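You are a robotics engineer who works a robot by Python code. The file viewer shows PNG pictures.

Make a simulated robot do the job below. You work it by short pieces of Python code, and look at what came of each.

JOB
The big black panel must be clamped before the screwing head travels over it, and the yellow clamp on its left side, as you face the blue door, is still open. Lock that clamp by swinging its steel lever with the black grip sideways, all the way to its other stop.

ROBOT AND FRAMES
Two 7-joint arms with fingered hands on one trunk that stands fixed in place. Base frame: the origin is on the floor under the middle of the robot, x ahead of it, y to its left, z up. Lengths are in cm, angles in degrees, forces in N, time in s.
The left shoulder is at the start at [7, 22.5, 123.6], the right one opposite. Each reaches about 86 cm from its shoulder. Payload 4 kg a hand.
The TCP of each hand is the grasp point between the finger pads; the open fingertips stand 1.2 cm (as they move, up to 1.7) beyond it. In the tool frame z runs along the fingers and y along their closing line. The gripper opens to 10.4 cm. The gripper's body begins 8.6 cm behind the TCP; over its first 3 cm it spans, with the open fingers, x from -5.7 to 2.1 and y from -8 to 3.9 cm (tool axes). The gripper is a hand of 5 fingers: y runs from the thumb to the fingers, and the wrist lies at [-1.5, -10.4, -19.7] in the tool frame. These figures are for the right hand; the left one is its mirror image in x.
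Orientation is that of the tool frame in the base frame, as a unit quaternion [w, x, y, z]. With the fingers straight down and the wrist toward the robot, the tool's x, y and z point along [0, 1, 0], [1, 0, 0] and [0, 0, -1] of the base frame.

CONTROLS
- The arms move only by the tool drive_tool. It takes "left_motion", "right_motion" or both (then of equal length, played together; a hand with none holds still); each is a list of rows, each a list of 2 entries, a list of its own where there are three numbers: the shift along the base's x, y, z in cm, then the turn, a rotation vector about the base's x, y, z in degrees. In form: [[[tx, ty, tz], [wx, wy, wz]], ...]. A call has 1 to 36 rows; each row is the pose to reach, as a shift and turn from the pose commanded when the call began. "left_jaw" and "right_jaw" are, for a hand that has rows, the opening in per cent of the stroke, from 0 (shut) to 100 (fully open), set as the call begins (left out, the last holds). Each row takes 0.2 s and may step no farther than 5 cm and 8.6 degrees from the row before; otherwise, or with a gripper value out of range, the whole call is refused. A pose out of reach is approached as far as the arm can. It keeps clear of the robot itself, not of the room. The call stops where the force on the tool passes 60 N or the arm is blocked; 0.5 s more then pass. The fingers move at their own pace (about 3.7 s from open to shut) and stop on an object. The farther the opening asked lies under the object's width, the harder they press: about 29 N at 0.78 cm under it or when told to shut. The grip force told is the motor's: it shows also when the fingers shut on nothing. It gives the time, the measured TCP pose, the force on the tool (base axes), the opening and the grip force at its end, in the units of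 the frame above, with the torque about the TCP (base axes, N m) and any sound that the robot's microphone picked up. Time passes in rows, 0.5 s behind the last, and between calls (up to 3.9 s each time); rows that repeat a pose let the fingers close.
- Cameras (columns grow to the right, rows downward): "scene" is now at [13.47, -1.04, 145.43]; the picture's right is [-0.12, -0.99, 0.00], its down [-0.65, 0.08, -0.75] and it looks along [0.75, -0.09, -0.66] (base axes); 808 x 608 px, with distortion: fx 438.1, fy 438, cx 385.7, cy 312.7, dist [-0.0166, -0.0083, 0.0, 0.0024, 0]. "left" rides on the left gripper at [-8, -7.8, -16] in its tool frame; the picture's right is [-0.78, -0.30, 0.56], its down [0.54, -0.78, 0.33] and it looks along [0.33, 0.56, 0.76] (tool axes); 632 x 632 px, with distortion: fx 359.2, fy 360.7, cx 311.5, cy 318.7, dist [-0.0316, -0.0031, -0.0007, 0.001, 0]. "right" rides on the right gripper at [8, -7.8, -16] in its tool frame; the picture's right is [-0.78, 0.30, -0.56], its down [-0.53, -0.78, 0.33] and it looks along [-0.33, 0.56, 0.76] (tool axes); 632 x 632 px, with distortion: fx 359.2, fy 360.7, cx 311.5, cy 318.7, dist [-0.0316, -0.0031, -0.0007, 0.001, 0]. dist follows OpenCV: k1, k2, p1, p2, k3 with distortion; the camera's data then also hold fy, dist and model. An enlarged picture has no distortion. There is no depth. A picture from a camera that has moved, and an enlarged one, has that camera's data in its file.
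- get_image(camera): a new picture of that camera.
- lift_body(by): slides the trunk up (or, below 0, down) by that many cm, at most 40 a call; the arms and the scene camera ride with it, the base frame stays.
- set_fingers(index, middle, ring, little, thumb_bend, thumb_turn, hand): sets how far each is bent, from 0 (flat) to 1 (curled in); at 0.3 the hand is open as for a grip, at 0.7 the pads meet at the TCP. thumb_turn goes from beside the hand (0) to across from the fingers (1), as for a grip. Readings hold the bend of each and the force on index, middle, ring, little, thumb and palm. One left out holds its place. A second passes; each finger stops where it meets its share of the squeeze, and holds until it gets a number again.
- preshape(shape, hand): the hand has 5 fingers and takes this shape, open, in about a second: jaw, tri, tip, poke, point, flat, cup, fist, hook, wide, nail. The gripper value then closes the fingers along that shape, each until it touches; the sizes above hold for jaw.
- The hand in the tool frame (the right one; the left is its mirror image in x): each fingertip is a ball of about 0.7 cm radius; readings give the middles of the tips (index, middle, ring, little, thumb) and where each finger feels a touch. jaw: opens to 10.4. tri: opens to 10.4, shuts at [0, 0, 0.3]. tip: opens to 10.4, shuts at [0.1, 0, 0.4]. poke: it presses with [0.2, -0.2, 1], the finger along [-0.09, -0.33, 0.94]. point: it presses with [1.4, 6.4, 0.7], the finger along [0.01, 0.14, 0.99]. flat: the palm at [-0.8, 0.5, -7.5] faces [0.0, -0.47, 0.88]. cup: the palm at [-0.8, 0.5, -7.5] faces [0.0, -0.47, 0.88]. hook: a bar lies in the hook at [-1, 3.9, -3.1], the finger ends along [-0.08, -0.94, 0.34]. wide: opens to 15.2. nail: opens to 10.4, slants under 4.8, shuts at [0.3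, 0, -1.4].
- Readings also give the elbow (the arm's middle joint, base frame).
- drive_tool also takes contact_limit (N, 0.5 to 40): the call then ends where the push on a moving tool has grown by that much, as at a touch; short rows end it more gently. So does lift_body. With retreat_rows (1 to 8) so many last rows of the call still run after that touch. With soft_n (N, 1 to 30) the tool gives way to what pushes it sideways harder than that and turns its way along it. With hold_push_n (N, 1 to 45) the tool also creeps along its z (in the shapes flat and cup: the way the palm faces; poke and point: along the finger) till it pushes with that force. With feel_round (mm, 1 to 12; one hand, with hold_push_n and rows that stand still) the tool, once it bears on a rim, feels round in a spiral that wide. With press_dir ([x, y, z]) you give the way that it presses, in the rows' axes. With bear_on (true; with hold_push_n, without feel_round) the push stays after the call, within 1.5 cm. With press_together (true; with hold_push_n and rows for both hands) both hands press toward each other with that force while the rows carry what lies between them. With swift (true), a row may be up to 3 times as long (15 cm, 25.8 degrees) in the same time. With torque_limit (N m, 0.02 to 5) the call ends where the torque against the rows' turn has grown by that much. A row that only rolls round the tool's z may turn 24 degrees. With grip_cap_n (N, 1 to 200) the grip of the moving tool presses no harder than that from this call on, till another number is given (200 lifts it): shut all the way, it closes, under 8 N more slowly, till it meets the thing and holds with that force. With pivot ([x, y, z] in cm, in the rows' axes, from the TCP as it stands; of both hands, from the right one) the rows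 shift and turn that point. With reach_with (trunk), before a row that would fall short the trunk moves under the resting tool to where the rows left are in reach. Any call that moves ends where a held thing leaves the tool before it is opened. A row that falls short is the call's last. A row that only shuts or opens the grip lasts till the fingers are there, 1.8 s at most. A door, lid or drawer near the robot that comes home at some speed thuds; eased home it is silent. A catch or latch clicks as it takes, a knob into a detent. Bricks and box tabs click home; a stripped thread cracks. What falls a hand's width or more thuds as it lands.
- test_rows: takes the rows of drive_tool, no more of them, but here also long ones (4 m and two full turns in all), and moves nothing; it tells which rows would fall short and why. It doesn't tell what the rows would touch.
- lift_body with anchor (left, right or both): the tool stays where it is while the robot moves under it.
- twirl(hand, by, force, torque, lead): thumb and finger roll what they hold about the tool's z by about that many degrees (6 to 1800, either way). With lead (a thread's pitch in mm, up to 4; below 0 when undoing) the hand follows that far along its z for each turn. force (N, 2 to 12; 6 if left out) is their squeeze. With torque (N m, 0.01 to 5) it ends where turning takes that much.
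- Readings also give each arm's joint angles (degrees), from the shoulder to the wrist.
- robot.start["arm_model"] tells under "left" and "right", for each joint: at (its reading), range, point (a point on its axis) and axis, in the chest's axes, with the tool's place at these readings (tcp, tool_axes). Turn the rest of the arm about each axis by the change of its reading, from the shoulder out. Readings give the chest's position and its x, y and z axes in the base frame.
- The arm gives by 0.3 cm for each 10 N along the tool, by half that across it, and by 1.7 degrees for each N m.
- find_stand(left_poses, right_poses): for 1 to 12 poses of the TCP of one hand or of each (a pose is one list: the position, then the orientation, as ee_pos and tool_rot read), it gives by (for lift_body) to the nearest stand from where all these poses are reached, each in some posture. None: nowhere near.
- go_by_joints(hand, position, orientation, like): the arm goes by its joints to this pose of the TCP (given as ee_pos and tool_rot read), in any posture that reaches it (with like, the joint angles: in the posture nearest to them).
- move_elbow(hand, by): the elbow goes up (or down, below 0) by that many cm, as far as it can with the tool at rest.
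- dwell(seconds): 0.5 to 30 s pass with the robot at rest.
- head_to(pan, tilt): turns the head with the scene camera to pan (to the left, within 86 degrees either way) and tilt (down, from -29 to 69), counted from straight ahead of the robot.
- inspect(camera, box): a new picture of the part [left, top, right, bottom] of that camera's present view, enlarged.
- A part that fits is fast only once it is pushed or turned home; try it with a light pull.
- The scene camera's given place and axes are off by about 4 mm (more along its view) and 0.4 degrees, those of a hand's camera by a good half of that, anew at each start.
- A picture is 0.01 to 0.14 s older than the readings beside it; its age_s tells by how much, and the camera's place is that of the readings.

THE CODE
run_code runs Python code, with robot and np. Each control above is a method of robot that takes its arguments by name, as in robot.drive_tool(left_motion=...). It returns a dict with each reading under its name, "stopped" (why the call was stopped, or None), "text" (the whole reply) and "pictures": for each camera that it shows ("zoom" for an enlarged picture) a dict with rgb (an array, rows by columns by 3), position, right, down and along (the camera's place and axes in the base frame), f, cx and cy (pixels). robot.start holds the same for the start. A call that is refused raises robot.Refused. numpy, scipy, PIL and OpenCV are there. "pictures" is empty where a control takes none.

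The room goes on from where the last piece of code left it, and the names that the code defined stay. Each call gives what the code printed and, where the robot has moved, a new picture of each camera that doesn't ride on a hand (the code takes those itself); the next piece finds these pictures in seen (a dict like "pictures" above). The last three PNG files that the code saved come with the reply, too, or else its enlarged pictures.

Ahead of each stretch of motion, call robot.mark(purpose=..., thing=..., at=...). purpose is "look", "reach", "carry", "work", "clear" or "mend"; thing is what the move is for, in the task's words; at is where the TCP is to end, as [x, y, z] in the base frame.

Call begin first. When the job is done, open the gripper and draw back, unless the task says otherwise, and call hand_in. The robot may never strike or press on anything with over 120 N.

Request:
begin()

```text
The code runs in /workdir/runs/start0.
time_s: 0.0
left_ee_pos: [46.98, 26.19, 129.51]
left_tool_rot: [-0.001, 0.706, 0.708, 0.0]
left_force: [0.3, 0.7, 0.4]
left_wrist_torque: [0.01, 0.02, -0.02]
left_opening: 10.38
left_grip_force: 0.1
left_shape: jaw
left_bend: [0.3, 0.3, 0.3, 0.3, 0.3, 0.97]
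left_finger forces: [0.0, 0.0, 0.1, 0.0, 0.1, 0.0]
left_fingertips: [[-0.64, 5.74, 0.29], [1.11, 5.83, 0.35], [2.8, 5.94, 0.07], [4.33, 5.63, -1.96], [0.01, -5.92, 0.23]]
left_joint angles: [-10.3, 130.2, 39.2, 111.2, 110.3, -67.5, 45.4]
left_elbow: [12.32, 46.98, 145.5]
right_ee_pos: [42.49, -11.86, 138.85]
right_tool_rot: [0.0, 0.707, 0.707, 0.0]
right_force: [-0.8, -0.2, -0.2]
right_wrist_torque: [-0.05, 0.04, -0.05]
right_opening: 10.39
right_grip_force: 0.1
right_shape: jaw
right_bend: [0.3, 0.3, 0.3, 0.3, 0.3, 0.97]
right_finger forces: [0.1, 0.1, 0.0, 0.0, 0.0, 0.0]
right_fingertips: [[0.61, 5.78, 0.29], [-1.05, 5.86, 0.48], [-2.8, 5.87, 0.03], [-4.22, 5.69, -1.92], [0.02, -5.93, 0.22]]
right_joint angles: [124.4, 32.5, -63.4, 100.8, -87.3, 115.2, -111.7]
right_elbow: [30.17, -38.68, 140.66]
trunk travel left (down, up): [-73.1, 20.9]
chest position: [-0.01, -0.05, 123.58]
chest axes: [[1.0, 0.0, -0.0002], [0.0, 1.0, -0.0001], [0.0002, 0.0001, 1.0]]
head pan, tilt: [-7.1, 41.2]
at 0 s; pictures: scene
```

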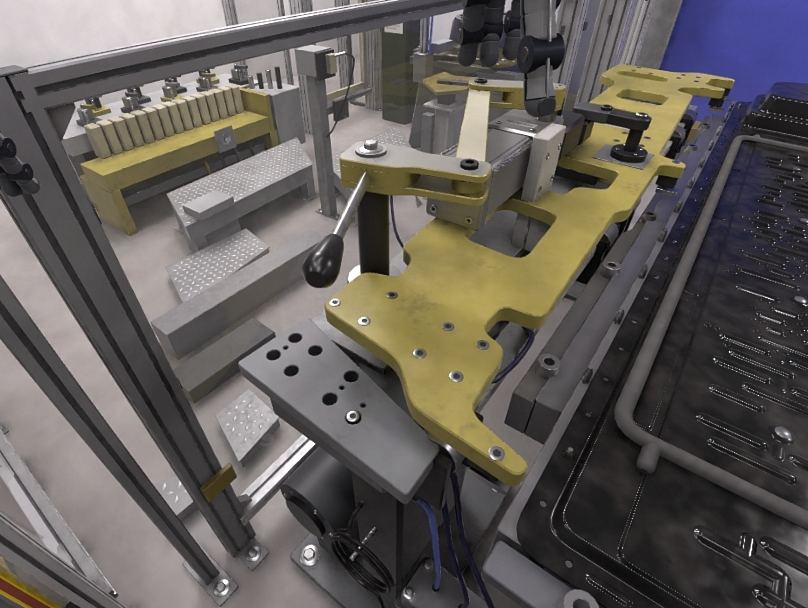

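```python
from PIL import Image
import json
print({k:v for k,v in robot.start.items() if k not in('pictures','text')})
P={}
for c in ['scene','left','right']:
    r=robot.get_image(camera=c)
    p=r['pictures'][c]; P[c]=p
    print(c,{k:v for k,v in p.items() if k!='rgb'})
    if c!='scene': Image.fromarray(p['rgb']).save(c+'0.png')
z=robot.inspect(camera='scene',box=[280,100,520,300])
Image.fromarray(z['pictures']['zoom']['rgb']).save('z0.png')
Z0=z['pictures']['zoom']
print({k:v for k,v in Z0.items() if k!='rgb'})
```

```text
{'stopped': None, 'time_s': 0.0, 'left_ee_pos': [46.98, 26.19, 129.51], 'left_tool_rot': [-0.001, 0.706, 0.708, 0.0], 'left_force': [0.3, 0.7, 0.4], 'left_wrist_torque': [0.01, 0.02, -0.02], 'left_opening': 10.38, 'left_grip_force': 0.1, 'left_shape': 'jaw', 'left_bend': [0.3, 0.3, 0.3, 0.3, 0.3, 0.97], 'left_finger forces': [0.0, 0.0, 0.1, 0.0, 0.1, 0.0], 'left_fingertips': [[-0.64, 5.74, 0.29], [1.11, 5.83, 0.35], [2.8, 5.94, 0.07], [4.33, 5.63, -1.96], [0.01, -5.92, 0.23]], 'left_joint angles': [-10.3, 130.2, 39.2, 111.2, 110.3, -67.5, 45.4], 'left_elbow': [12.32, 46.98, 145.5], 'right_ee_pos': [42.49, -11.86, 138.85], 'right_tool_rot': [0.0, 0.707, 0.707, 0.0], 'right_force': [-0.8, -0.2, -0.2], 'right_wrist_torque': [-0.05, 0.04, -0.05], 'right_opening': 10.39, 'right_grip_force': 0.1, 'right_shape': 'jaw', 'right_bend': [0.3, 0.3, 0.3, 0.3, 0.3, 0.97], 'right_finger forces': [0.1, 0.1, 0.0, 0.0, 0.0, 0.0], 'right_fingertips': [[0.61, 5.78, 0.29], [-1.05, 5.86, 0.48], [-2.8, 5.87, 0.03], [-4.22, 5.69, -1.92], [0.02, -5.93, 0.22]], 'right_joint angles': [124.4, 32.5, -63.4, 100.8, -87.3, 115.2, -111.7], 'right_elbow': [30.17, -38.68, 140.66], 'trunk travel left (down, up)': [-73.1, 20.9], 'chest position': [-0.01, -0.05, 123.58], 'chest axes':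 [[1.0, 0.0, -0.0002], [0.0, 1.0, -0.0001], [0.0002, 0.0001, 1.0]], 'head pan, tilt': [-7.1, 41.2], 'arm_model': {'left': {'at': [-10.27, 130.17, 39.22, 111.24, 110.27, -67.45, 45.42], 'range': [[-66.0, 170.0], [-23.0, 147.0], [-147.0, 147.0], [2.0, 144.0], [-164.0, 164.0], [-115.0, 115.0], [-172.0, 172.0]], 'point': [[6.98, 15.49, 0.01], [6.98, 22.49, 0.01], [8.12, 30.06, 6.29], [12.47, 46.89, 21.63], [20.73, 41.5, 23.9], [36.52, 27.65, 25.68], [39.83, 27.65, 21.29]], 'axis': [[0.0, -1.0, -0.0001], [0.984, 0.0, -0.1781], [-0.1149, -0.7641, -0.6348], [0.5168, 0.4998, -0.6951], [-0.7491, 0.657, -0.0844], [-0.5678, -0.7025, -0.429], [-0.6024, -0.0006, 0.7982]], 'slides': [False, False, False, False, False, False, False], 'tcp': [46.98, 26.16, 5.96], 'tool_axes': [[-0.0011, 1.0, -0.0001], [1.0, 0.0011, 0.0007], [0.0007, -0.0001, -1.0]]}, 'right': {'at': [124.41, 32.53, -63.4, 100.76, -87.32, 115.16, -111.67], 'range': [[-66.0, 170.0], [-23.0, 147.0], [-147.0, 147.0], [2.0, 144.0], [-164.0, 164.0], [-115.0, 115.0], [-172.0, 172.0]], 'point': [[6.98, -15.51, 0.01], [6.98, -22.51, 0.01], [13.86, -27.83, 4.72], [30.22, -38.75, 17.02], [31.75, -31.18, 23.56], [31.98, -13.45, 34.96], [35.29, -13.45, 30.57]], 'axis': [[0.0, -1.0, -0.0001], [0.5653, 0.0001, -0.8249], [0.6955, -0.5378, 0.4766], [-0.7041, -0.3776, 0.6014], [0.0111, 0.8409, 0.541], [-0.7421, 0.3696, -0.5592], [0.6019, 0.0002, -0.7986]], 'slides': [False, False, False, False, False, False, False], 'tcp': [42.43, -11.95, 15.24], 'tool_axes': [[0.0002, 1.0, 0.0004], [1.0, -0.0002, 0.0001], [0.0001, 0.0004, -1.0]]}}}
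scene {'position': array([ 13.47,  -1.04, 145.43]), 'right': array([-1.233e-01, -9.924e-01,  1.000e-04]), 'down': array([-0.6534,  0.0812, -0.7526]), 'along': array([ 0.7469, -0.0929, -0.6584]), 'f': 438.1, 'cx': 385.7, 'cy': 312.7, 'fy': 438.0, 'dist': array([-0.0166, -0.0083,  0.    ,  0.0024,  0.    ]), 'model': 'radial', 'age_s': 0.03}
left {'position': array([ 39.18,  18.28, 145.55]), 'right': array([-0.2936, -0.7762, -0.558 ]), 'down': array([-0.7774,  0.5336, -0.3332]), 'along': array([ 0.5563,  0.3359, -0.76  ]), 'f': 359.2, 'cx': 311.5, 'cy': 318.7, 'fy': 360.7, 'dist': array([-0.0316, -0.0031, -0.0007,  0.001 ,  0.    ]), 'model': 'radial', 'age_s': 0.042}
right {'position': array([ 34.58,  -4.  , 154.65]), 'right': array([ 0.2969, -0.7769,  0.5551]), 'down': array([-0.7763, -0.5348, -0.3334]), 'along': array([ 0.556, -0.332, -0.762]), 'f': 359.2, 'cx': 311.5, 'cy': 318.7, 'fy': 360.7, 'dist': array([-0.0316, -0.0031, -0.0007,  0.001 ,  0.    ]), 'model': 'radial', 'age_s': 0.022}
{'position': array([ 13.47,  -1.04, 145.43]), 'right': array([-1.233e-01, -9.924e-01,  1.000e-04]), 'down': array([-0.6534,  0.0812, -0.7526]), 'along': array([ 0.7469, -0.0929, -0.6584]), 'f': 1324.8, 'cx': 361.8, 'cy': 647.6, 'age_s': 0.03}
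at 0 s; pictures: left0.png, right0.png, z0.png
```

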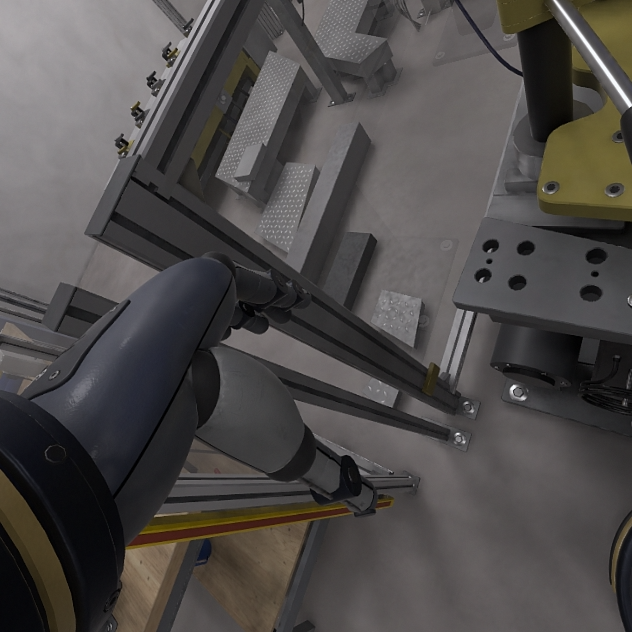

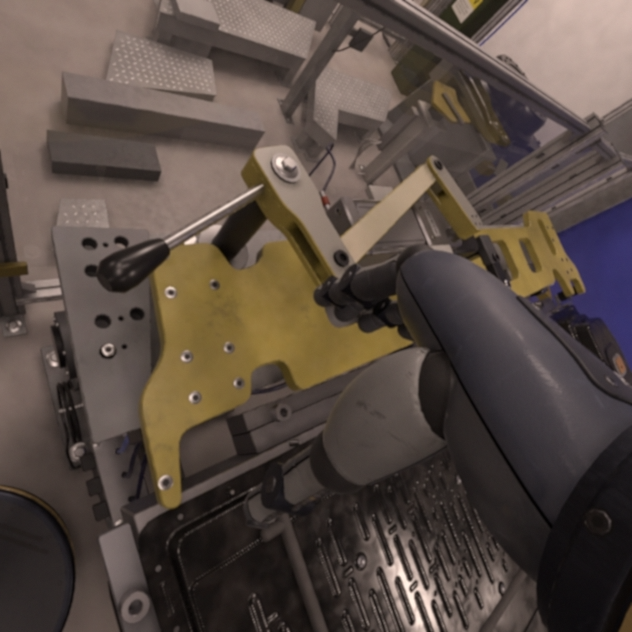

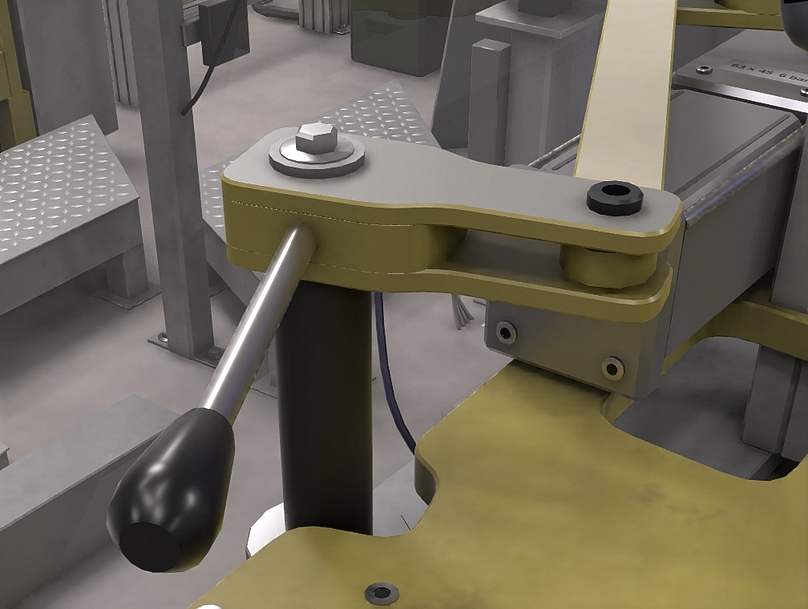

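```python
def zoom(cam,box,name=None):
    z=robot.inspect(camera=cam,box=box)['pictures']['zoom']
    if name: Image.fromarray(z['rgb']).save(name)
    print(name,z['rgb'].shape,{k:v for k,v in z.items() if k in('f','cx','cy')})
    return z
Z1=zoom('right',[80,90,360,370],'z1.png')
Z2=zoom('scene',[400,30,740,286],'z2.png')
Z3=zoom('right',[300,90,600,390],'z3.png')
```

```text
z1.png (632, 632, 3) {'f': 788.2, 'cx': 524.5, 'cy': 516.3}
z2.png (609, 808, 3) {'f': 1013.4, 'cx': -31.2, 'cy': 670.8}
z3.png (632, 632, 3) {'f': 730.0, 'cx': 23.9, 'cy': 481.8}
at 0 s; pictures: z1.png, z2.png, z3.png
```

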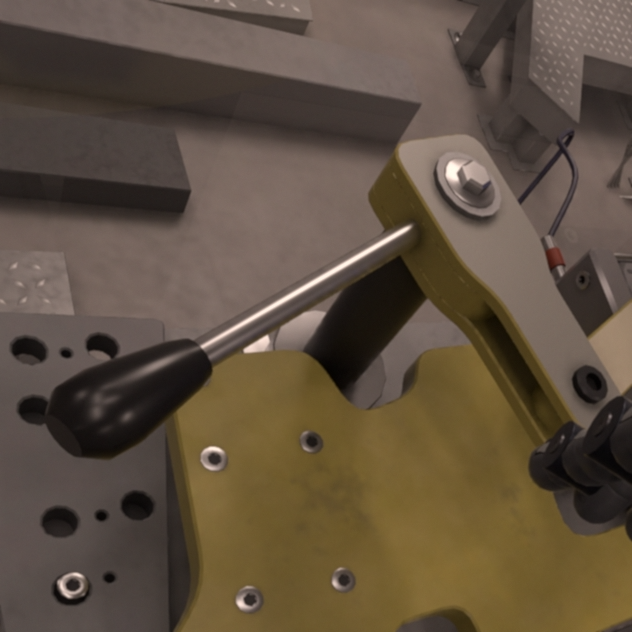

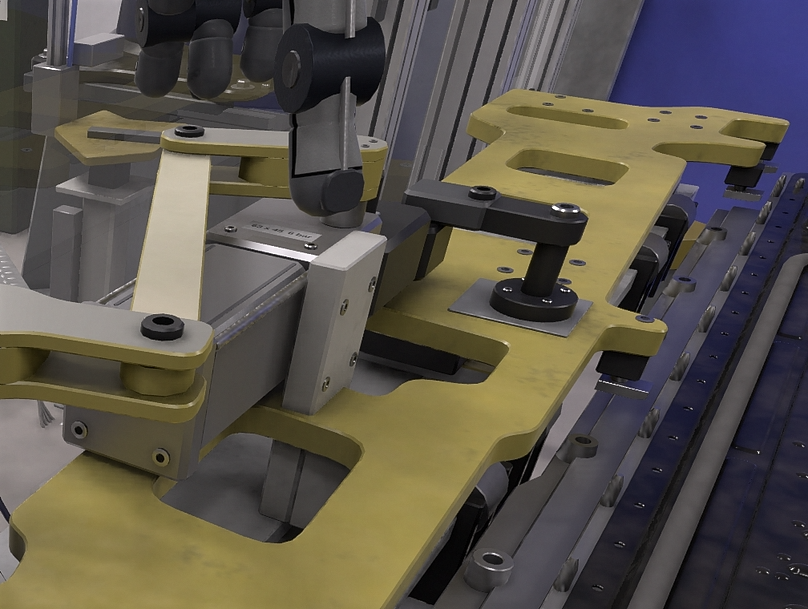

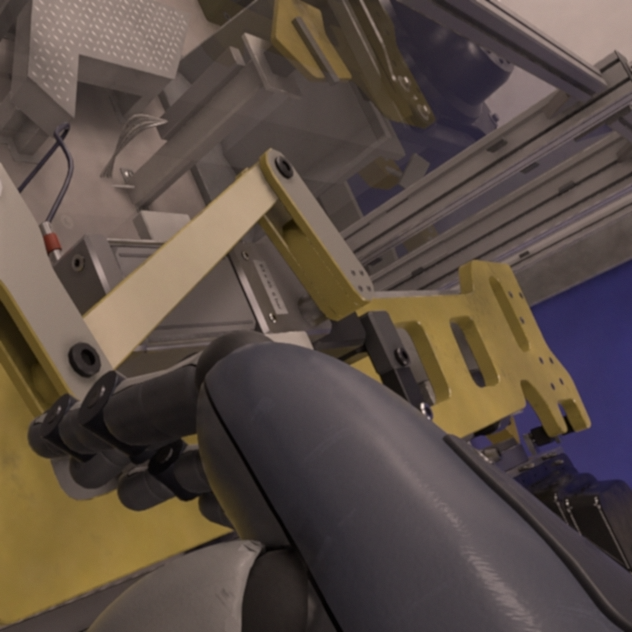

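```python
import cv2
np.set_printoptions(precision=2,suppress=True)
def ray(p,u,v):
    if 'dist' in p:
        K=np.array([[p['f'],0,p['cx']],[0,p['fy'],p['cy']],[0,0,1]])
        x,y=cv2.undistortPoints(np.array([[[u,v]]],float),K,np.array(p['dist']))[0,0]
    else:
        x=(u-p['cx'])/p['f'];y=(v-p['cy'])/p['f']
    d=np.array(p['along'])+x*np.array(p['right'])+y*np.array(p['down'])
    return np.array(p['position']),d/np.linalg.norm(d)
def tri(*obs):
    A=np.zeros((3,3));b=np.zeros(3);R=[]
    for o in obs:
        c,d=ray(*o);M=np.eye(3)-np.outer(d,d);A+=M;b+=M@c;R.append((c,M))
    X=np.linalg.solve(A,b)
    return X,[round(float(np.linalg.norm(M@(X-c))),2) for c,M in R]
def proj(p,X):
    X=np.atleast_2d(X)-np.array(p['position'])
    Xc=np.stack([X@p['right'],X@p['down'],X@p['along']],1)
    K=np.array([[p['f'],0,p['cx']],[0,p.get('fy',p['f']),p['cy']],[0,0,1]])
    return cv2.projectPoints(Xc,np.zeros(3),np.zeros(3),K,np.array(p.get('dist',np.zeros(5))))[0][:,0]
def onz(p,u,v,z):
    c,d=ray(p,u,v);return c+d*(z-c[2])/d[2]
print('bolt',tri((Z0,316,130),(Z1,476,175)))
print('pin1',tri((Z0,615,190),(Z1,593,383)))
print('pin2',tri((Z2,190,129),(Z3,285,166)))
print('grip end',tri((Z0,149,546),(Z1,62,435)))
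print('grip neck',tri((Z0,213,420),(Z1,201,356)))
print('rod root',tri((Z0,303,238),(Z1,412,234)))
print('plate screw',tri((Z0,381,593),(Z1,311,441)))
print('plate screw2',tri((P['scene'],335,302),(Z1,213,458),(P['left'],551,187)))
print('plate screw3',tri((P['scene'],363,321),(Z1,249,599),(P['left'],615,189)))
print('plate tip',tri((P['scene'],497,453),(P['right'],165,482)))
print('grey screw',tri((P['scene'],352,415),(Z1,71,585)))
print('pin3',tri((Z2,482,190),(Z3,403,355)))
```

```text
bolt (array([ 78.43,  -6.75, 121.93]), [0.11, 0.11])
pin1 (array([ 70.61, -19.68, 121.43]), [0.06, 0.06])
pin2 (array([113.7 , -34.07, 121.42]), [0.06, 0.06])
grip end (array([ 50.49,   1.93, 118.26]), [0.25, 0.25])
grip neck (array([ 57.57,  -0.54, 118.76]), [0.27, 0.27])
rod root (array([ 74.5 ,  -5.63, 118.23]), [0.14, 0.14])
plate screw (array([ 67.86,  -8.55, 101.27]), [0.28, 0.28])
plate screw2 (array([ 65.57,  -0.5 , 100.98]), [1.45, 3.87, 2.56])
plate screw3 (array([ 58.16,  -5.17, 103.26]), [2.05, 6.46, 4.57])
plate tip (array([ 38.02, -16.15, 101.84]), [0.34, 0.34])
grey screw (array([52.59, -0.49, 91.46]), [0.38, 0.38])
pin3 (array([117.7 , -67.35, 113.8 ]), [0.14, 0.14])
at 0 s; pictures: none, as the robot has not moved
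```

```python
Z4=zoom('scene',[450,50,680,223],'z4.png')
Z5=zoom('left',[432,0,632,200],'z5.png')
Z6=zoom('right',[410,140,570,300],'z6.png')
print(proj(P['left'],[[74.5,-5.63,118.23],[57.57,-.54,118.76],[67.86,-8.55,101.27]]))
```

```text
z4.png (609, 808, 3) {'f': 1504.5, 'cx': -218.7, 'cy': 917.3}
z5.png (632, 632, 3) {'f': 1030.3, 'cx': -347.5, 'cy': 971.6}
z6.png (632, 632, 3) {'f': 1365.6, 'cx': -375.2, 'cy': 697.9}
[[559.12 -11.12]
 [652.67 100.09]
 [628.17 131.37]]
at 0 s; pictures: z4.png, z5.png, z6.png
```

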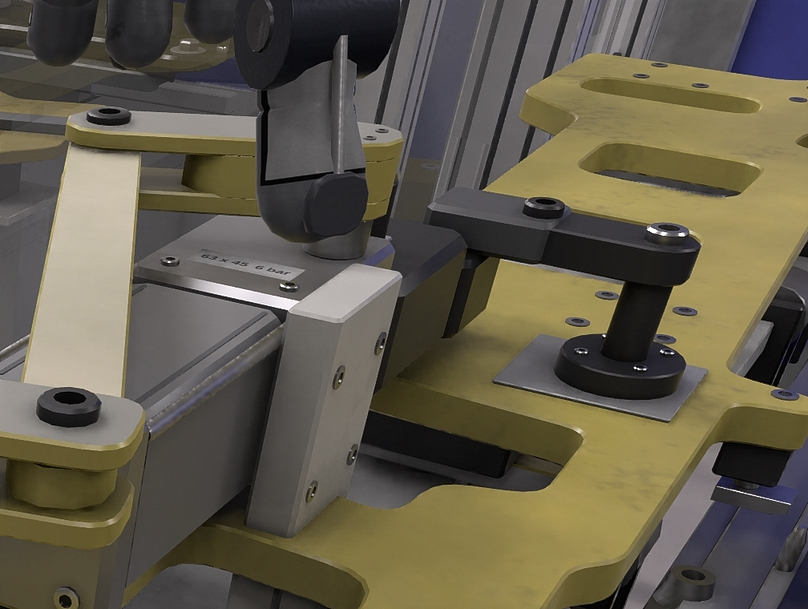

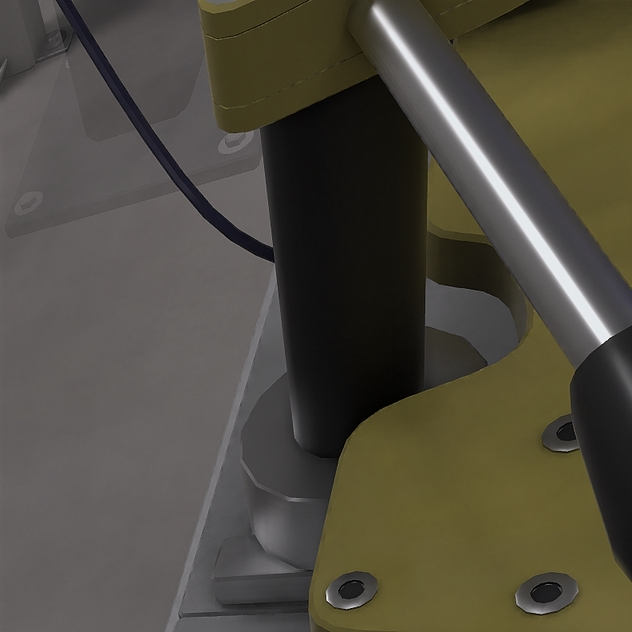

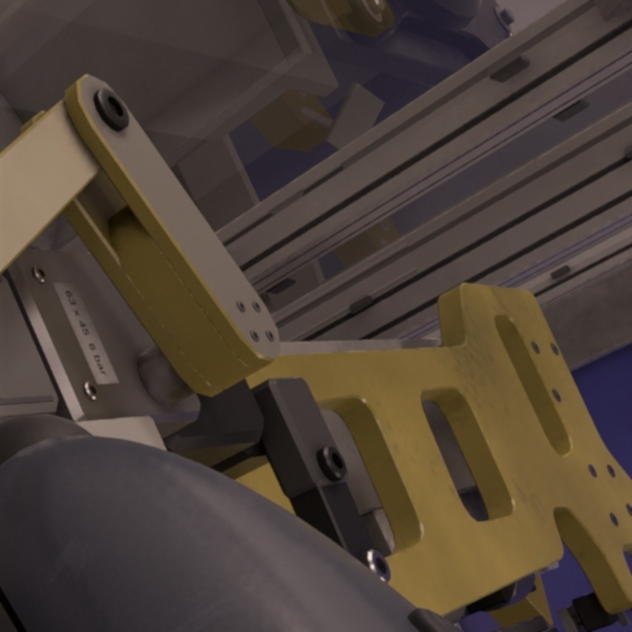

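```python
print('pin2',tri((Z4,108,112),(Z6,115,107)))
print('piv2 screws',onz(Z6,255,321,120.7), onz(Z4,368,130,120.7))
print('pin3',tri((Z4,544,203),(Z6,336,462)))
print('pin4',tri((Z4,667,229),(Z6,381,567)))
print('screwA',tri((P['scene'],335,302),(Z5,351,590)))
print('screwB',tri((P['scene'],363,321),(Z5,546,594),(Z1,213,458)))
print('screwC',tri((Z0,381,593),(Z5,571,432),(Z1,311,441)))
print('fence top corner',tri((P['scene'],22,68),(P['left'],140,157)))
print('fence foot',tri((P['scene'],254,552),(P['left'],467,407)))
print('fence foot2',tri((P['scene'],224,586),(P['left'],458,438)))
def top(p,z,x0=20,x1=190,y0=-130,y1=50,s=5):
    xs=np.arange(x1,x0,-1/s);ys=np.arange(y1,y0,-1/s)
    X,Y=np.meshgrid(xs,ys,indexing='ij')
    pts=np.stack([X.ravel(),Y.ravel(),np.full(X.size,z)],1)
    uv=proj(p,pts).reshape(len(xs),len(ys),2).astype(np.float32)
    return cv2.remap(p['rgb'],uv[...,0],uv[...,1],cv2.INTER_LINEAR)
Image.fromarray(top(P['scene'],101.4)).save('t1.png')
Image.fromarray(top(P['right'],120.5)).save('t2.png')
```

```text
pin2 (array([113.64, -34.01, 121.51]), [0.03, 0.03])
piv2 screws [109.01 -48.54 120.7 ] [110.77 -49.88 120.7 ]
pin3 (array([117.51, -67.33, 113.91]), [0.08, 0.08])
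pin4 (array([111.58, -72.96, 113.74]), [0.08, 0.08])
screwA (array([68.45,  0.57, 99.89]), [0.28, 0.28])
screwB (array([ 62.82,  -3.36, 100.42]), [0.38, 0.18, 0.21])
screwC (array([ 68.61,  -8.55, 100.32]), [0.47, 0.25, 0.22])
fence top corner (array([ 73.1 ,  33.49, 134.6 ]), [0.08, 0.08])
fence foot (array([72.65, 35.5 , -5.71]), [0.94, 0.94])
fence foot2 (array([64.27, 44.56, -7.84]), [1.04, 1.04])
at 0 s; pictures: t1.png, t2.png
```

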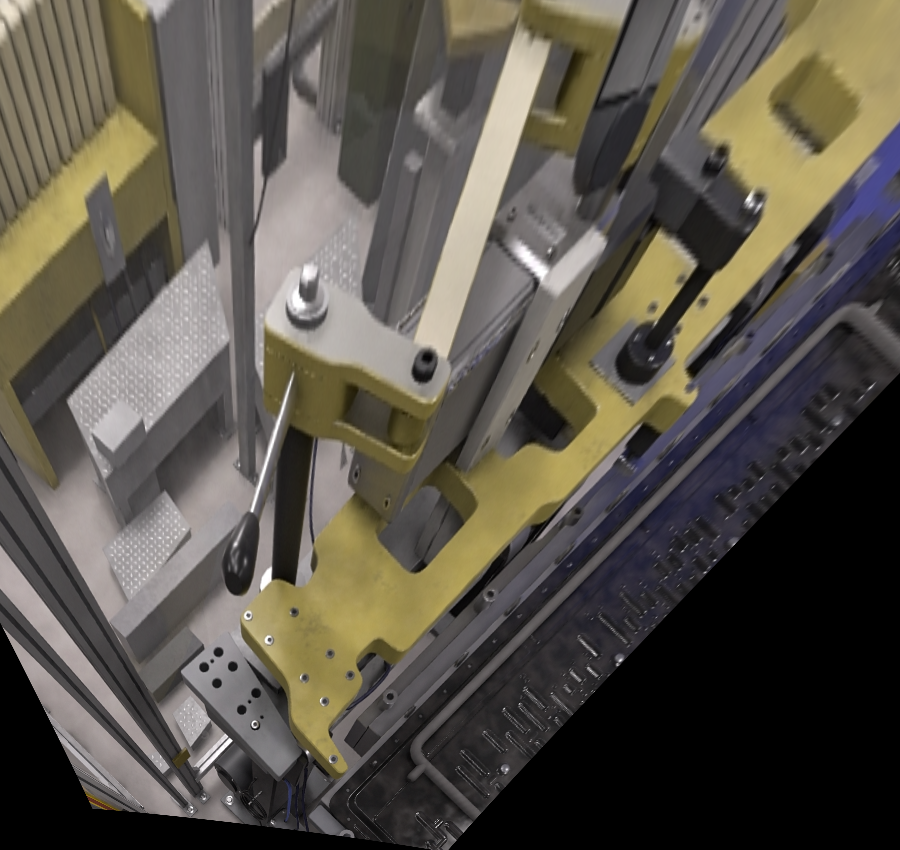

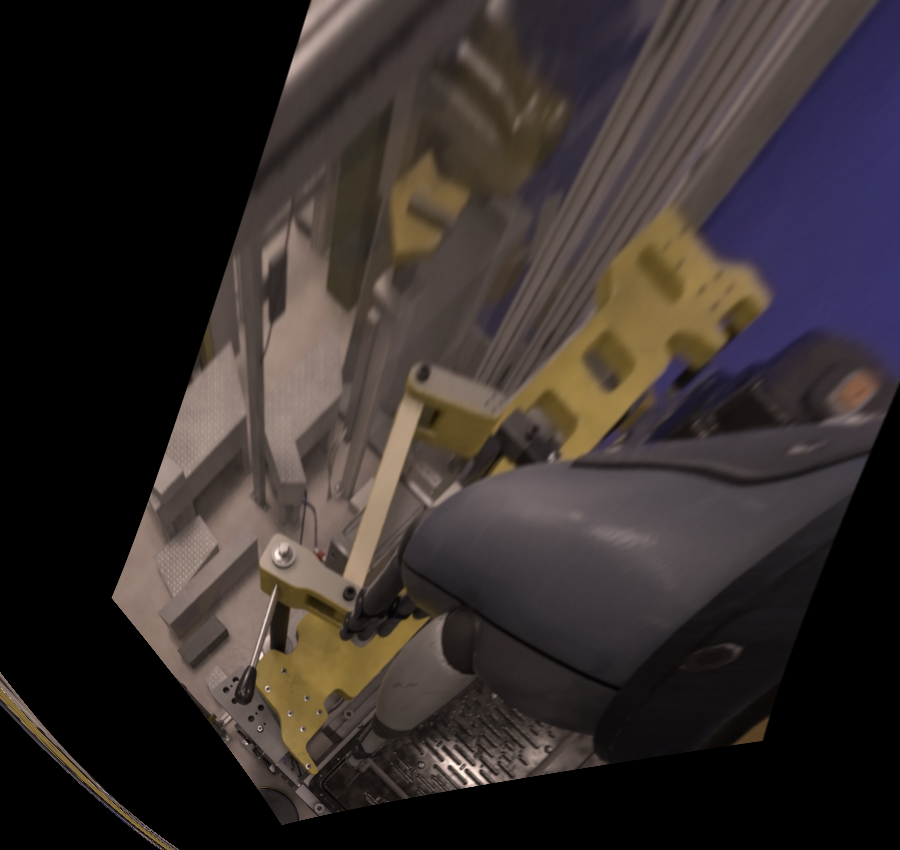

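```python
from scipy.spatial.transform import Rotation as Rot, Slerp
from PIL import ImageDraw
PIV=np.array([78.43,-6.75,118.4]); END=np.array([50.49,1.93,118.4])
th0=np.degrees(np.arctan2(*(END-PIV)[[1,0]])); L=np.linalg.norm(END-PIV); print(th0,L)
Z7=zoom('scene',[280,220,380,295]); Z8=zoom('right',[85,215,185,315])
Image.fromarray(Z7['rgb']).save('z7.png');Image.fromarray(Z8['rgb']).save('z8.png')
def q2R(q): return Rot.from_quat([q[1],q[2],q[3],q[0]])
def R2q(R): q=R.as_quat(); return [q[3],q[0],q[1],q[2]]
def grasp(th,a,r=26.3,deep=0.6,roll=0):
    t=np.radians(th);a=np.radians(a)
    out=np.array([np.cos(t),np.sin(t),0]); y=np.array([np.sin(t),-np.cos(t),0])
    z=-np.cos(a)*np.array([0,0,1.])-np.sin(a)*out
    R=Rot.from_rotvec(out*np.radians(roll))*Rot.from_matrix(np.stack([np.cross(y,z),y,z],1))
    return PIV+r*out+deep*R.as_matrix()[:,2],R
def rows(poses,p0,R0): return [[list(map(float,p-p0)),list(map(float,np.degrees((R*R0.inv()).as_rotvec())))] for p,R in poses]
p0=np.array(robot.start['right_ee_pos']);R0=q2R(robot.start['right_tool_rot'])
for a in [0,15,30,45]:
    g,R=grasp(th0,a)
    poses=[(g-7*R.as_matrix()[:,2],R),(g,R)]+[grasp(th0+d,a) for d in range(10,100,10)]
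    r=robot.test_rows(right_motion=rows(poses,p0,R0))
    print(a,r['text'])
```

```text
162.74177198599884 29.25723842060286
None (609, 808, 3) {'f': 3523.4, 'cx': 853.8, 'cy': 749.8}
None (632, 632, 3) {'f': 2191.9, 'cx': 1407.9, 'cy': 647.4}
0 right hand would fall short: row 1, 2, 3, 4, 5, 6, 7, 8, 9, 10, 11 (row 1: joint 7 at its end (1 is at the shoulder); short by 3.4 cm and 11.0 degrees; no clear posture reaches the last pose from here; with reach_with the robot looks for a place from which the rows are in reach)
right fingertips at the last pose, as now bent (base frame): [[64.9, -30.8, 117.4], [65.3, -29.1, 117.3], [65.8, -27.5, 117.7], [66.4, -26.2, 119.6], [76.2, -33.7, 117.5]]
15 right hand would fall short: row 1, 2, 3, 4, 5, 6, 7, 8, 9, 10, 11 (row 1: joint 7 at its end (1 is at the shoulder); short by 2.3 cm and 8.0 degrees; no clear posture reaches the last pose from here; with reach_with the robot looks for a place from which the rows are in reach)
right fingertips at the last pose, as now bent (base frame): [[64.9, -30.6, 117.3], [65.3, -28.9, 117.7], [65.8, -27.5, 118.5], [66.3, -26.6, 120.7], [76.3, -33.5, 117.6]]
30 right hand would fall short: row 3, 4, 5, 6, 7, 8, 9, 10, 11 (row 3: joint 7 at its end (1 is at the shoulder); short by 3.9 cm and 9.0 degrees; no clear posture reaches the last pose from here; with reach_with the robot looks for a place from which the rows are in reach)
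right fingertips at the last pose, as now bent (base frame): [[65.0, -30.3, 117.3], [65.4, -28.8, 118.0], [65.8, -27.6, 119.2], [66.1, -27.3, 121.6], [76.3, -33.3, 117.6]]
45 right hand would fall short: row 4, 5, 6, 7, 8, 9, 10, 11 (row 4: joint 3, 7 at its end (1 is at the shoulder); short by 0.9 cm and 2.0 degrees; no clear posture reaches the last pose from here; with reach_with the robot looks for a place from which the rows are in reach)
right fingertips at the last pose, as now bent (base frame): [[65.1, -30.0, 117.3], [65.4, -28.8, 118.4], [65.7, -27.9, 119.9], [65.8, -28.2, 122.3], [76.4, -33.2, 117.8]]
at 0 s; pictures: scene, z7.png, z8.png
```

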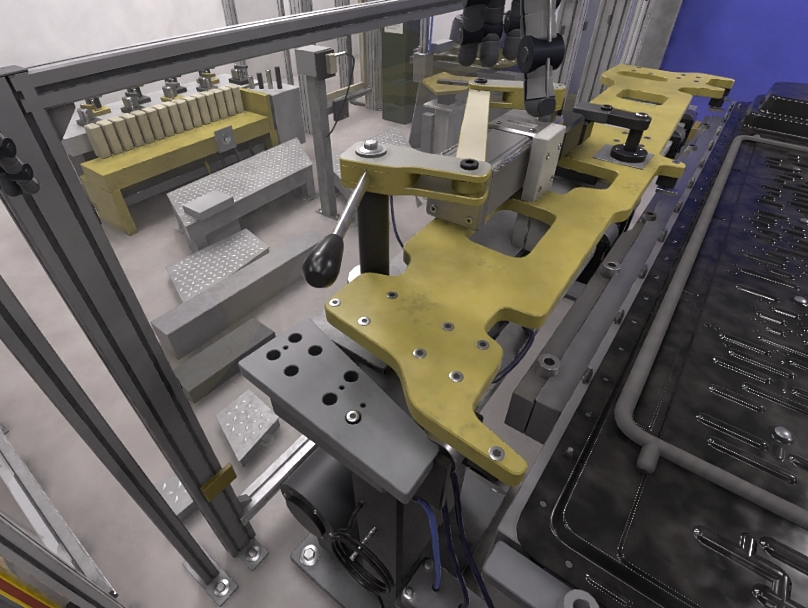

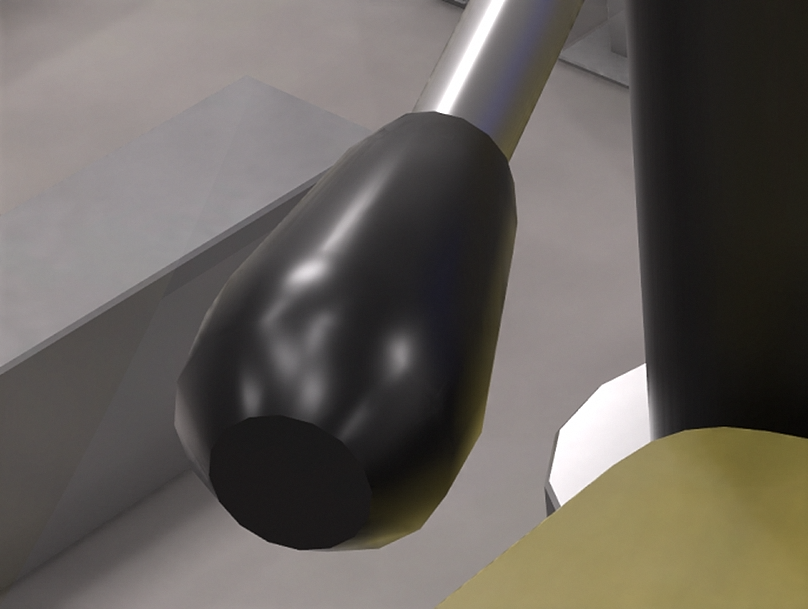

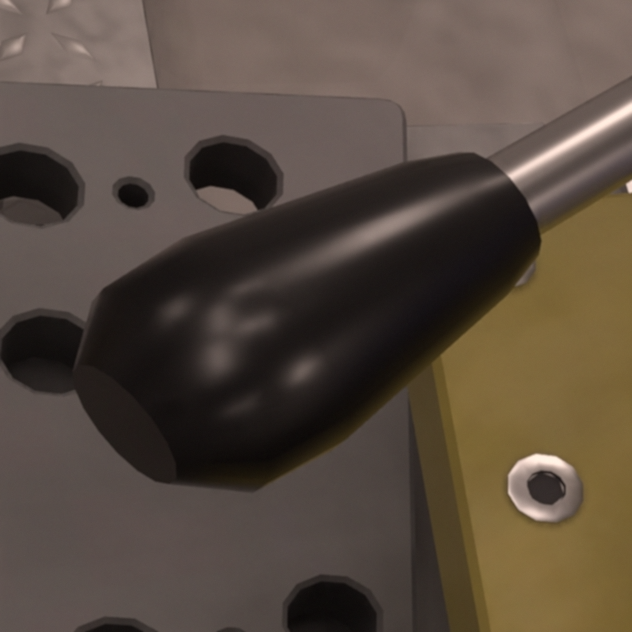

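```python
print('end',tri((Z7,290,482),(Z8,126,424)))
def grasp2(th,a,r=26.5,deep=0.6,roll=0,yaw=0):
    # thumb on the left, fingers on the right
    t=np.radians(th);a=np.radians(a)
    out=np.array([np.cos(t),np.sin(t),0]); y=-np.array([np.sin(t),-np.cos(t),0])
    z=-np.cos(a)*np.array([0,0,1.])-np.sin(a)*out
    R=Rot.from_rotvec([0,0,np.radians(yaw)])*Rot.from_rotvec(out*np.radians(roll))*Rot.from_matrix(np.stack([np.cross(y,z),y,z],1))
    return PIV+r*out+deep*R.as_matrix()[:,2],R
S={h:(np.array(robot.start[h+'_ee_pos']),q2R(robot.start[h+'_tool_rot'])) for h in('left','right')}
for h in('right','left'):
  for a in [0,20,40]:
    g,R=grasp2(th0,a)
    poses=[(g-7*R.as_matrix()[:,2],R),(g,R)]+[grasp2(th0+d,a) for d in range(10,100,10)]
    r=robot.test_rows(**{h+'_motion':rows(poses,*S[h])})
    print(h,a,r['text'].split('\n')[0])
print(r.keys())
```

```text
end (array([ 50.53,   1.89, 118.2 ]), [0.23, 0.23])
right 0 right hand would fall short: row 1, 2 (row 1: the arm would meet the robot's body; short by 3.1 cm and 15.0 degrees; another posture of the arm reaches the last pose; with reach_with the robot looks for a place from which the rows are in reach)
right 20 every row is in reach
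right 40 every row is in reach
left 0 left hand would fall short: row 1, 2, 3, 4, 5, 6, 7, 8, 9, 10, 11 (row 1: joint 2 at its end (1 is at the shoulder); short by 5.4 cm and 23.0 degrees; no clear posture reaches the last pose from here; with reach_with the robot looks for a place from which the rows are in reach)
left 20 left hand would fall short: row 2, 3, 4, 5, 6, 7, 8, 9, 10, 11 (row 2: joint 1, 2 at its end (1 is at the shoulder); short by 6.9 cm and 0.0 degrees; no clear posture reaches the last pose from here; with reach_with the robot looks for a place from which the rows are in reach)
left 40 left hand would fall short: row 3, 4, 5, 6, 7, 8, 9, 10, 11 (row 3: joint 1, 2 at its end (1 is at the shoulder); short by 0.9 cm and 2.0 degrees; no clear posture reaches the last pose from here; with reach_with the robot looks for a place from which the rows are in reach)
dict_keys(['stopped', 'text', 'left hand would fall short', 'left fingertips at the last pose, as now bent (base frame)', 'pictures'])
at 0 s; pictures: scene
```

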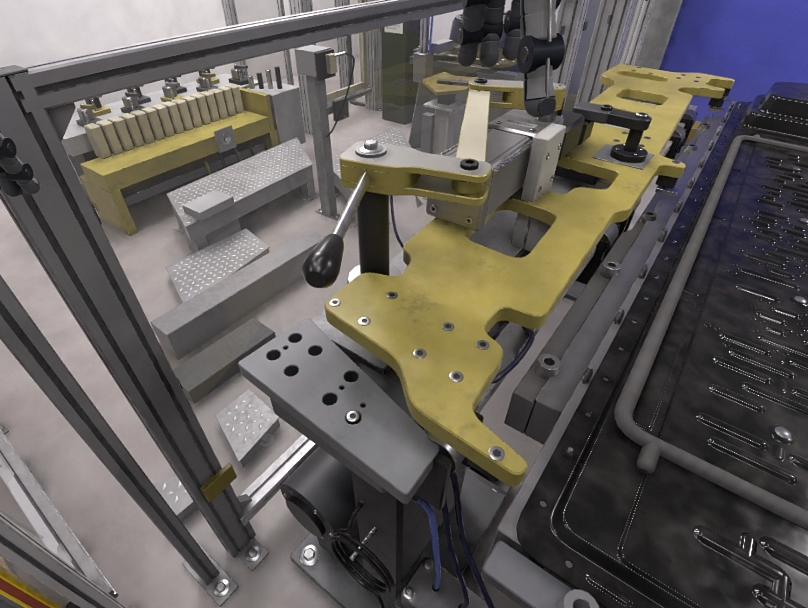

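```python
PIV=np.array([78.43,-6.75,118.25])
def lerp_path(p0,R0,p1,R1,n,via=None):
    sl=Slerp([0,1],Rot.concatenate([R0,R1]));o=[]
    for i in range(1,n+1):
        u=i/n;s=0.5*u+0.5*(3*u*u-2*u**3)
        p=p0+(p1-p0)*s if via is None else (1-s)**2*p0+2*s*(1-s)*via+s*s*p1
        o.append((p,sl(s)))
    return o
for a,roll in [(20,15),(20,-15),(20,-25),(25,20),(25,-20),(30,20),(30,-20)]:
    g,R=grasp2(th0,a,r=25.9,roll=roll);M=R.as_matrix();pre=g-7*M[:,2]
    poses=[(pre,R),(g,R)]+[grasp2(th0+d,a,r=25.9,roll=roll) for d in range(10,110,10)]
    r=robot.test_rows(right_motion=rows(poses,*S['right']))
    print(a,roll,'z',M[:,2],'wrist',g+M@[-1.5,-10.4,-19.7],'cam',g+M@[8,-7.8,-16],r['text'].split('\n')[0])
```

```text
20 15 z [ 0.25 -0.33 -0.91] wrist [ 50.43  17.19 132.4 ] cam [ 59.4   11.71 132.85] right hand would fall short: row 1, 2, 3 (row 1: the arm would meet the robot's body; short by 5.1 cm and 23.0 degrees; another posture of the arm reaches the last pose; with reach_with the robot looks for a place from which the rows are in reach)
20 -15 z [ 0.4   0.13 -0.91] wrist [ 47.75   8.57 137.78] cam [ 56.76   3.21 136.89] right hand would fall short: row 12 (row 12: joint 7 at its end (1 is at the shoulder); short by 1.1 cm and 2.0 degrees; the last pose is in reach with the trunk moved by 10.0 cm; with reach_with the robot looks for a place from which the rows are in reach)
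20 -25 z [ 0.44  0.28 -0.85] wrist [ 46.72   5.25 138.45] cam [ 55.78   0.07 137.14] right hand would fall short: row 12 (row 12: the arm is stretched; short by 3.8 cm and 8.0 degrees; no clear posture reaches the last pose from here; it does with the tool turned by [-8.0, -27.0, -9.0] degrees about the base axes; with reach_with the robot looks for a place from which the rows are in reach)
25 20 z [ 0.31 -0.42 -0.85] wrist [ 49.28  18.51 130.36] cam [ 58.34  13.38 131.87] right hand would fall short: row 1, 2, 3 (row 1: the arm would meet the robot's body; short by 5.7 cm and 26.0 degrees; another posture of the arm reaches the last pose; with reach_with the robot looks for a place from which the rows are in reach)
25 -20 z [ 0.5   0.17 -0.85] wrist [ 45.9    7.62 137.48] cam [ 54.82   2.05 137.21] right hand would fall short: row 12 (row 12: the arm is stretched; short by 2.2 cm and 5.0 degrees; no clear posture reaches the last pose from here; it does with the tool turned by [14.0, -21.0, -16.0] degrees about the base axes; with reach_with the robot looks for a place from which the rows are in reach)
30 20 z [ 0.39 -0.43 -0.81] wrist [ 47.84  18.64 129.53] cam [ 56.89  13.83 131.87] right hand would fall short: row 1, 2, 3 (row 1: the arm would meet the robot's body; short by 5.5 cm and 24.0 degrees; another posture of the arm reaches the last pose; with reach_with the robot looks for a place from which the rows are in reach)
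30 -20 z [ 0.57  0.13 -0.81] wrist [ 44.63   8.33 136.65] cam [ 53.37   2.5  137.21] right hand would fall short: row 12 (row 12: the arm is stretched; short by 2.0 cm and 4.0 degrees; no clear posture reaches the last pose from here; it does with the tool turned by [14.0, -20.0, -17.0] degrees about the base axes; with reach_with the robot looks for a place from which the rows are in reach)
at 0 s; pictures: scene
```

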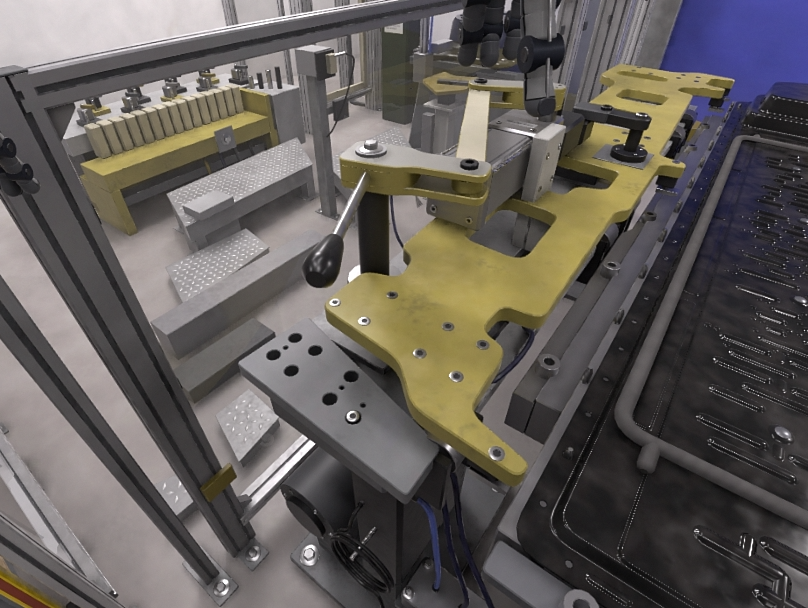

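```python
A,ROLL,RG=25,-18,25.9
g,Rg=grasp2(th0,A,r=RG,roll=ROLL);M=Rg.as_matrix();pre=g-6.5*M[:,2]
path=lerp_path(*S['right'],pre,Rg,18,via=pre-9*M[:,2]+np.array([0,-2,0]))
rw=rows(path,*S['right'])
t=robot.test_rows(right_motion=rw+rows([(g,Rg)]+[grasp2(th0+d,A,r=RG,roll=ROLL) for d in range(10,100,10)],*S['right']))
print(t['text'])
if t['text'].startswith('every row'):
    robot.mark(purpose='reach',thing='black grip of the clamp lever',at=list(map(float,g)))
    r=robot.drive_tool(right_motion=rw,right_jaw=75)
    print(r['text'])
    PR1=robot.get_image(camera='right')['pictures']['right'];Image.fromarray(PR1['rgb']).save('r1.png')
    PL1=robot.get_image(camera='left')['pictures']['left'];Image.fromarray(PL1['rgb']).save('l1.png')
    print(proj(PR1,[[50.53,1.89,118.2],[57.57,-0.4,118.25],[78.43,-6.75,121.93]]))
```

```text
every row is in reach
right fingertips at the last pose, as now bent (base frame): [[76.1, -32.3, 115.9], [75.5, -33.6, 115.1], [74.9, -35.2, 114.7], [74.4, -37.4, 115.8], [65.2, -29.5, 119.3]]
time_s: 4.0
left_ee_pos: [47.01, 26.23, 129.51]
left_tool_rot: [-0.001, 0.706, 0.708, 0.0]
left_force: [0.1, -0.2, -0.7]
left_wrist_torque: [-0.02, 0.01, -0.04]
left_opening: 10.38
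left_grip_force: 0.2
left_shape: jaw
left_bend: [0.3, 0.3, 0.3, 0.3, 0.3, 0.97]
left_finger forces: [0.1, 0.0, 0.0, 0.1, 0.0, 0.0]
left_fingertips: [[-0.64, 5.74, 0.29], [1.11, 5.83, 0.35], [2.8, 5.94, 0.07], [4.33, 5.63, -1.96], [0.01, -5.92, 0.23]]
left_joint angles: [-10.3, 130.2, 39.2, 111.3, 110.2, -67.4, 45.5]
left_elbow: [12.32, 46.98, 145.5]
right_ee_pos: [50.8, 0.07, 123.26]
right_tool_rot: [-0.117, 0.948, -0.179, 0.236]
right_force: [0.5, 0.1, -0.1]
right_wrist_torque: [-0.01, 0.0, 0.0]
right_opening: 7.78
right_grip_force: 0.0
right_shape: jaw
right_bend: [0.4, 0.4, 0.4, 0.4, 0.41, 0.99]
right_finger forces: [0.1, 0.1, 0.1, 0.1, 0.0, 0.0]
right_fingertips: [[0.55, 4.58, 0.44], [-1.0, 4.61, 0.37], [-2.7, 4.62, -0.05], [-4.3, 4.79, -1.38], [-0.01, -4.69, 0.3]]
right_joint angles: [135.2, 0.6, -111.5, 83.2, -63.3, 100.4, 8.4]
right_elbow: [30.8, -21.0, 146.3]
right joints allow a turn about the tool's z of: [360.0, -220.0]
trunk travel left (down, up): [-73.1, 20.9]
chest position: [0.05, 0.28, 123.68]
chest axes: [[1.0, 0.0, -0.0002], [0.0, 1.0, -0.0004], [0.0002, 0.0004, 1.0]]
head pan, tilt: [-7.1, 41.2]
[[ 304.36  421.27]
 [ 199.86  380.74]
 [-137.51  249.75]]
at 4 s; pictures: scene, r1.png, l1.png
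```

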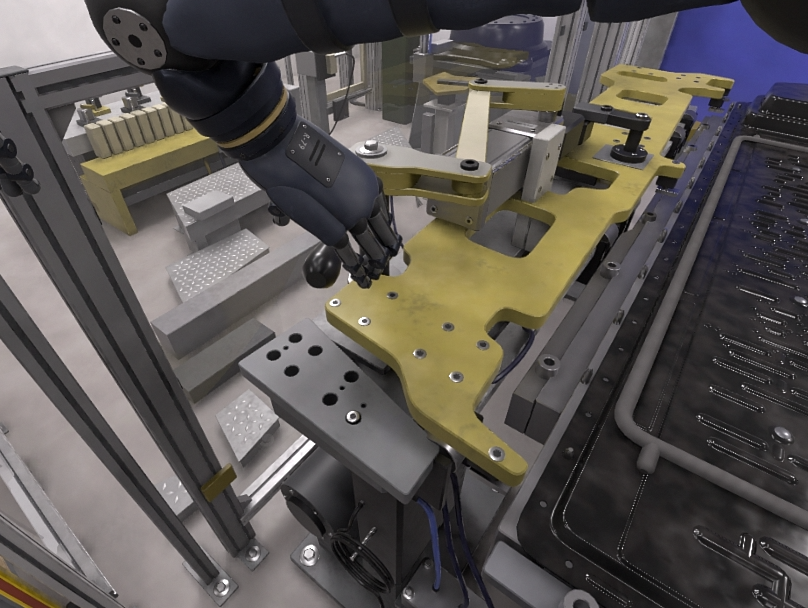

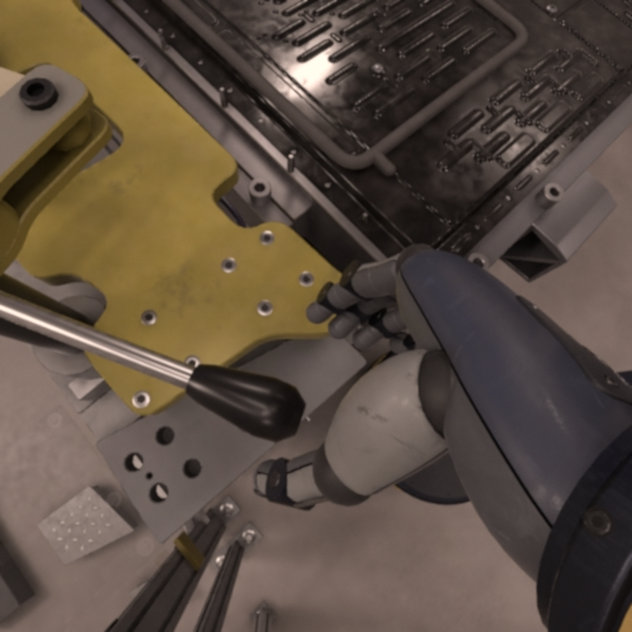

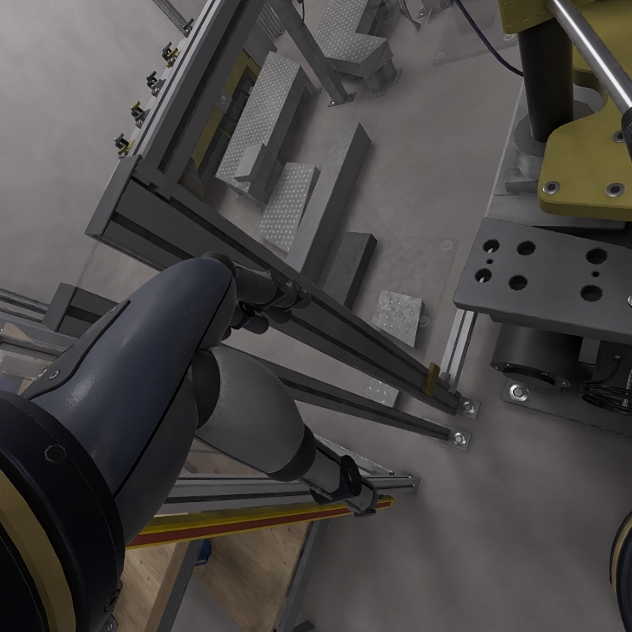

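```python
Z9=zoom('right',[170,320,330,480])
print('pin1',tri((Z1,593,383),(PR1,37,91)),tri((Z0,615,190),(Z1,593,383),(PR1,37,91)))
print('screwC',tri((Z1,311,441),(PR1,149,317)))
print('screwA',tri((Z5,351,590),(PR1,141,399)))
prof=[(0,1.0),(1.0,1.9),(2.7,2.0),(7.8,1.0)]
def overlay(p,end,th,name):
    im=Image.fromarray(p['rgb']);d=ImageDraw.Draw(im)
    t=np.radians(th);out=np.array([np.cos(t),np.sin(t),0]);tn=np.array([-out[1],out[0],0])
    for s,rr in prof:
        an=np.linspace(0,2*np.pi,40)
        pts=end-s*out+rr*(np.outer(np.cos(an),tn)+np.outer(np.sin(an),[0,0,1]))
        d.line([tuple(x) for x in proj(p,pts)],fill=(0,255,0))
    im.save(name)
E=np.array([50.53,1.89,118.2])
overlay(Z9,E,th0,'o1.png');overlay(Z8,E,th0,'o2.png');overlay(Z7,E,th0,'o3.png')
```

```text
None (632, 632, 3) {'f': 1400.2, 'cx': 559.7, 'cy': -4.2}
pin1 (array([ 70.74, -19.66, 121.54]), [0.17, 0.17]) (array([ 70.91, -19.81, 121.35]), [0.04, 0.17, 0.19])
screwC (array([ 67.76,  -8.45, 101.88]), [0.29, 0.29])
screwA (array([68.6 ,  0.47, 99.09]), [0.12, 0.12])
at 4 s; pictures: o1.png, o2.png, o3.png
```

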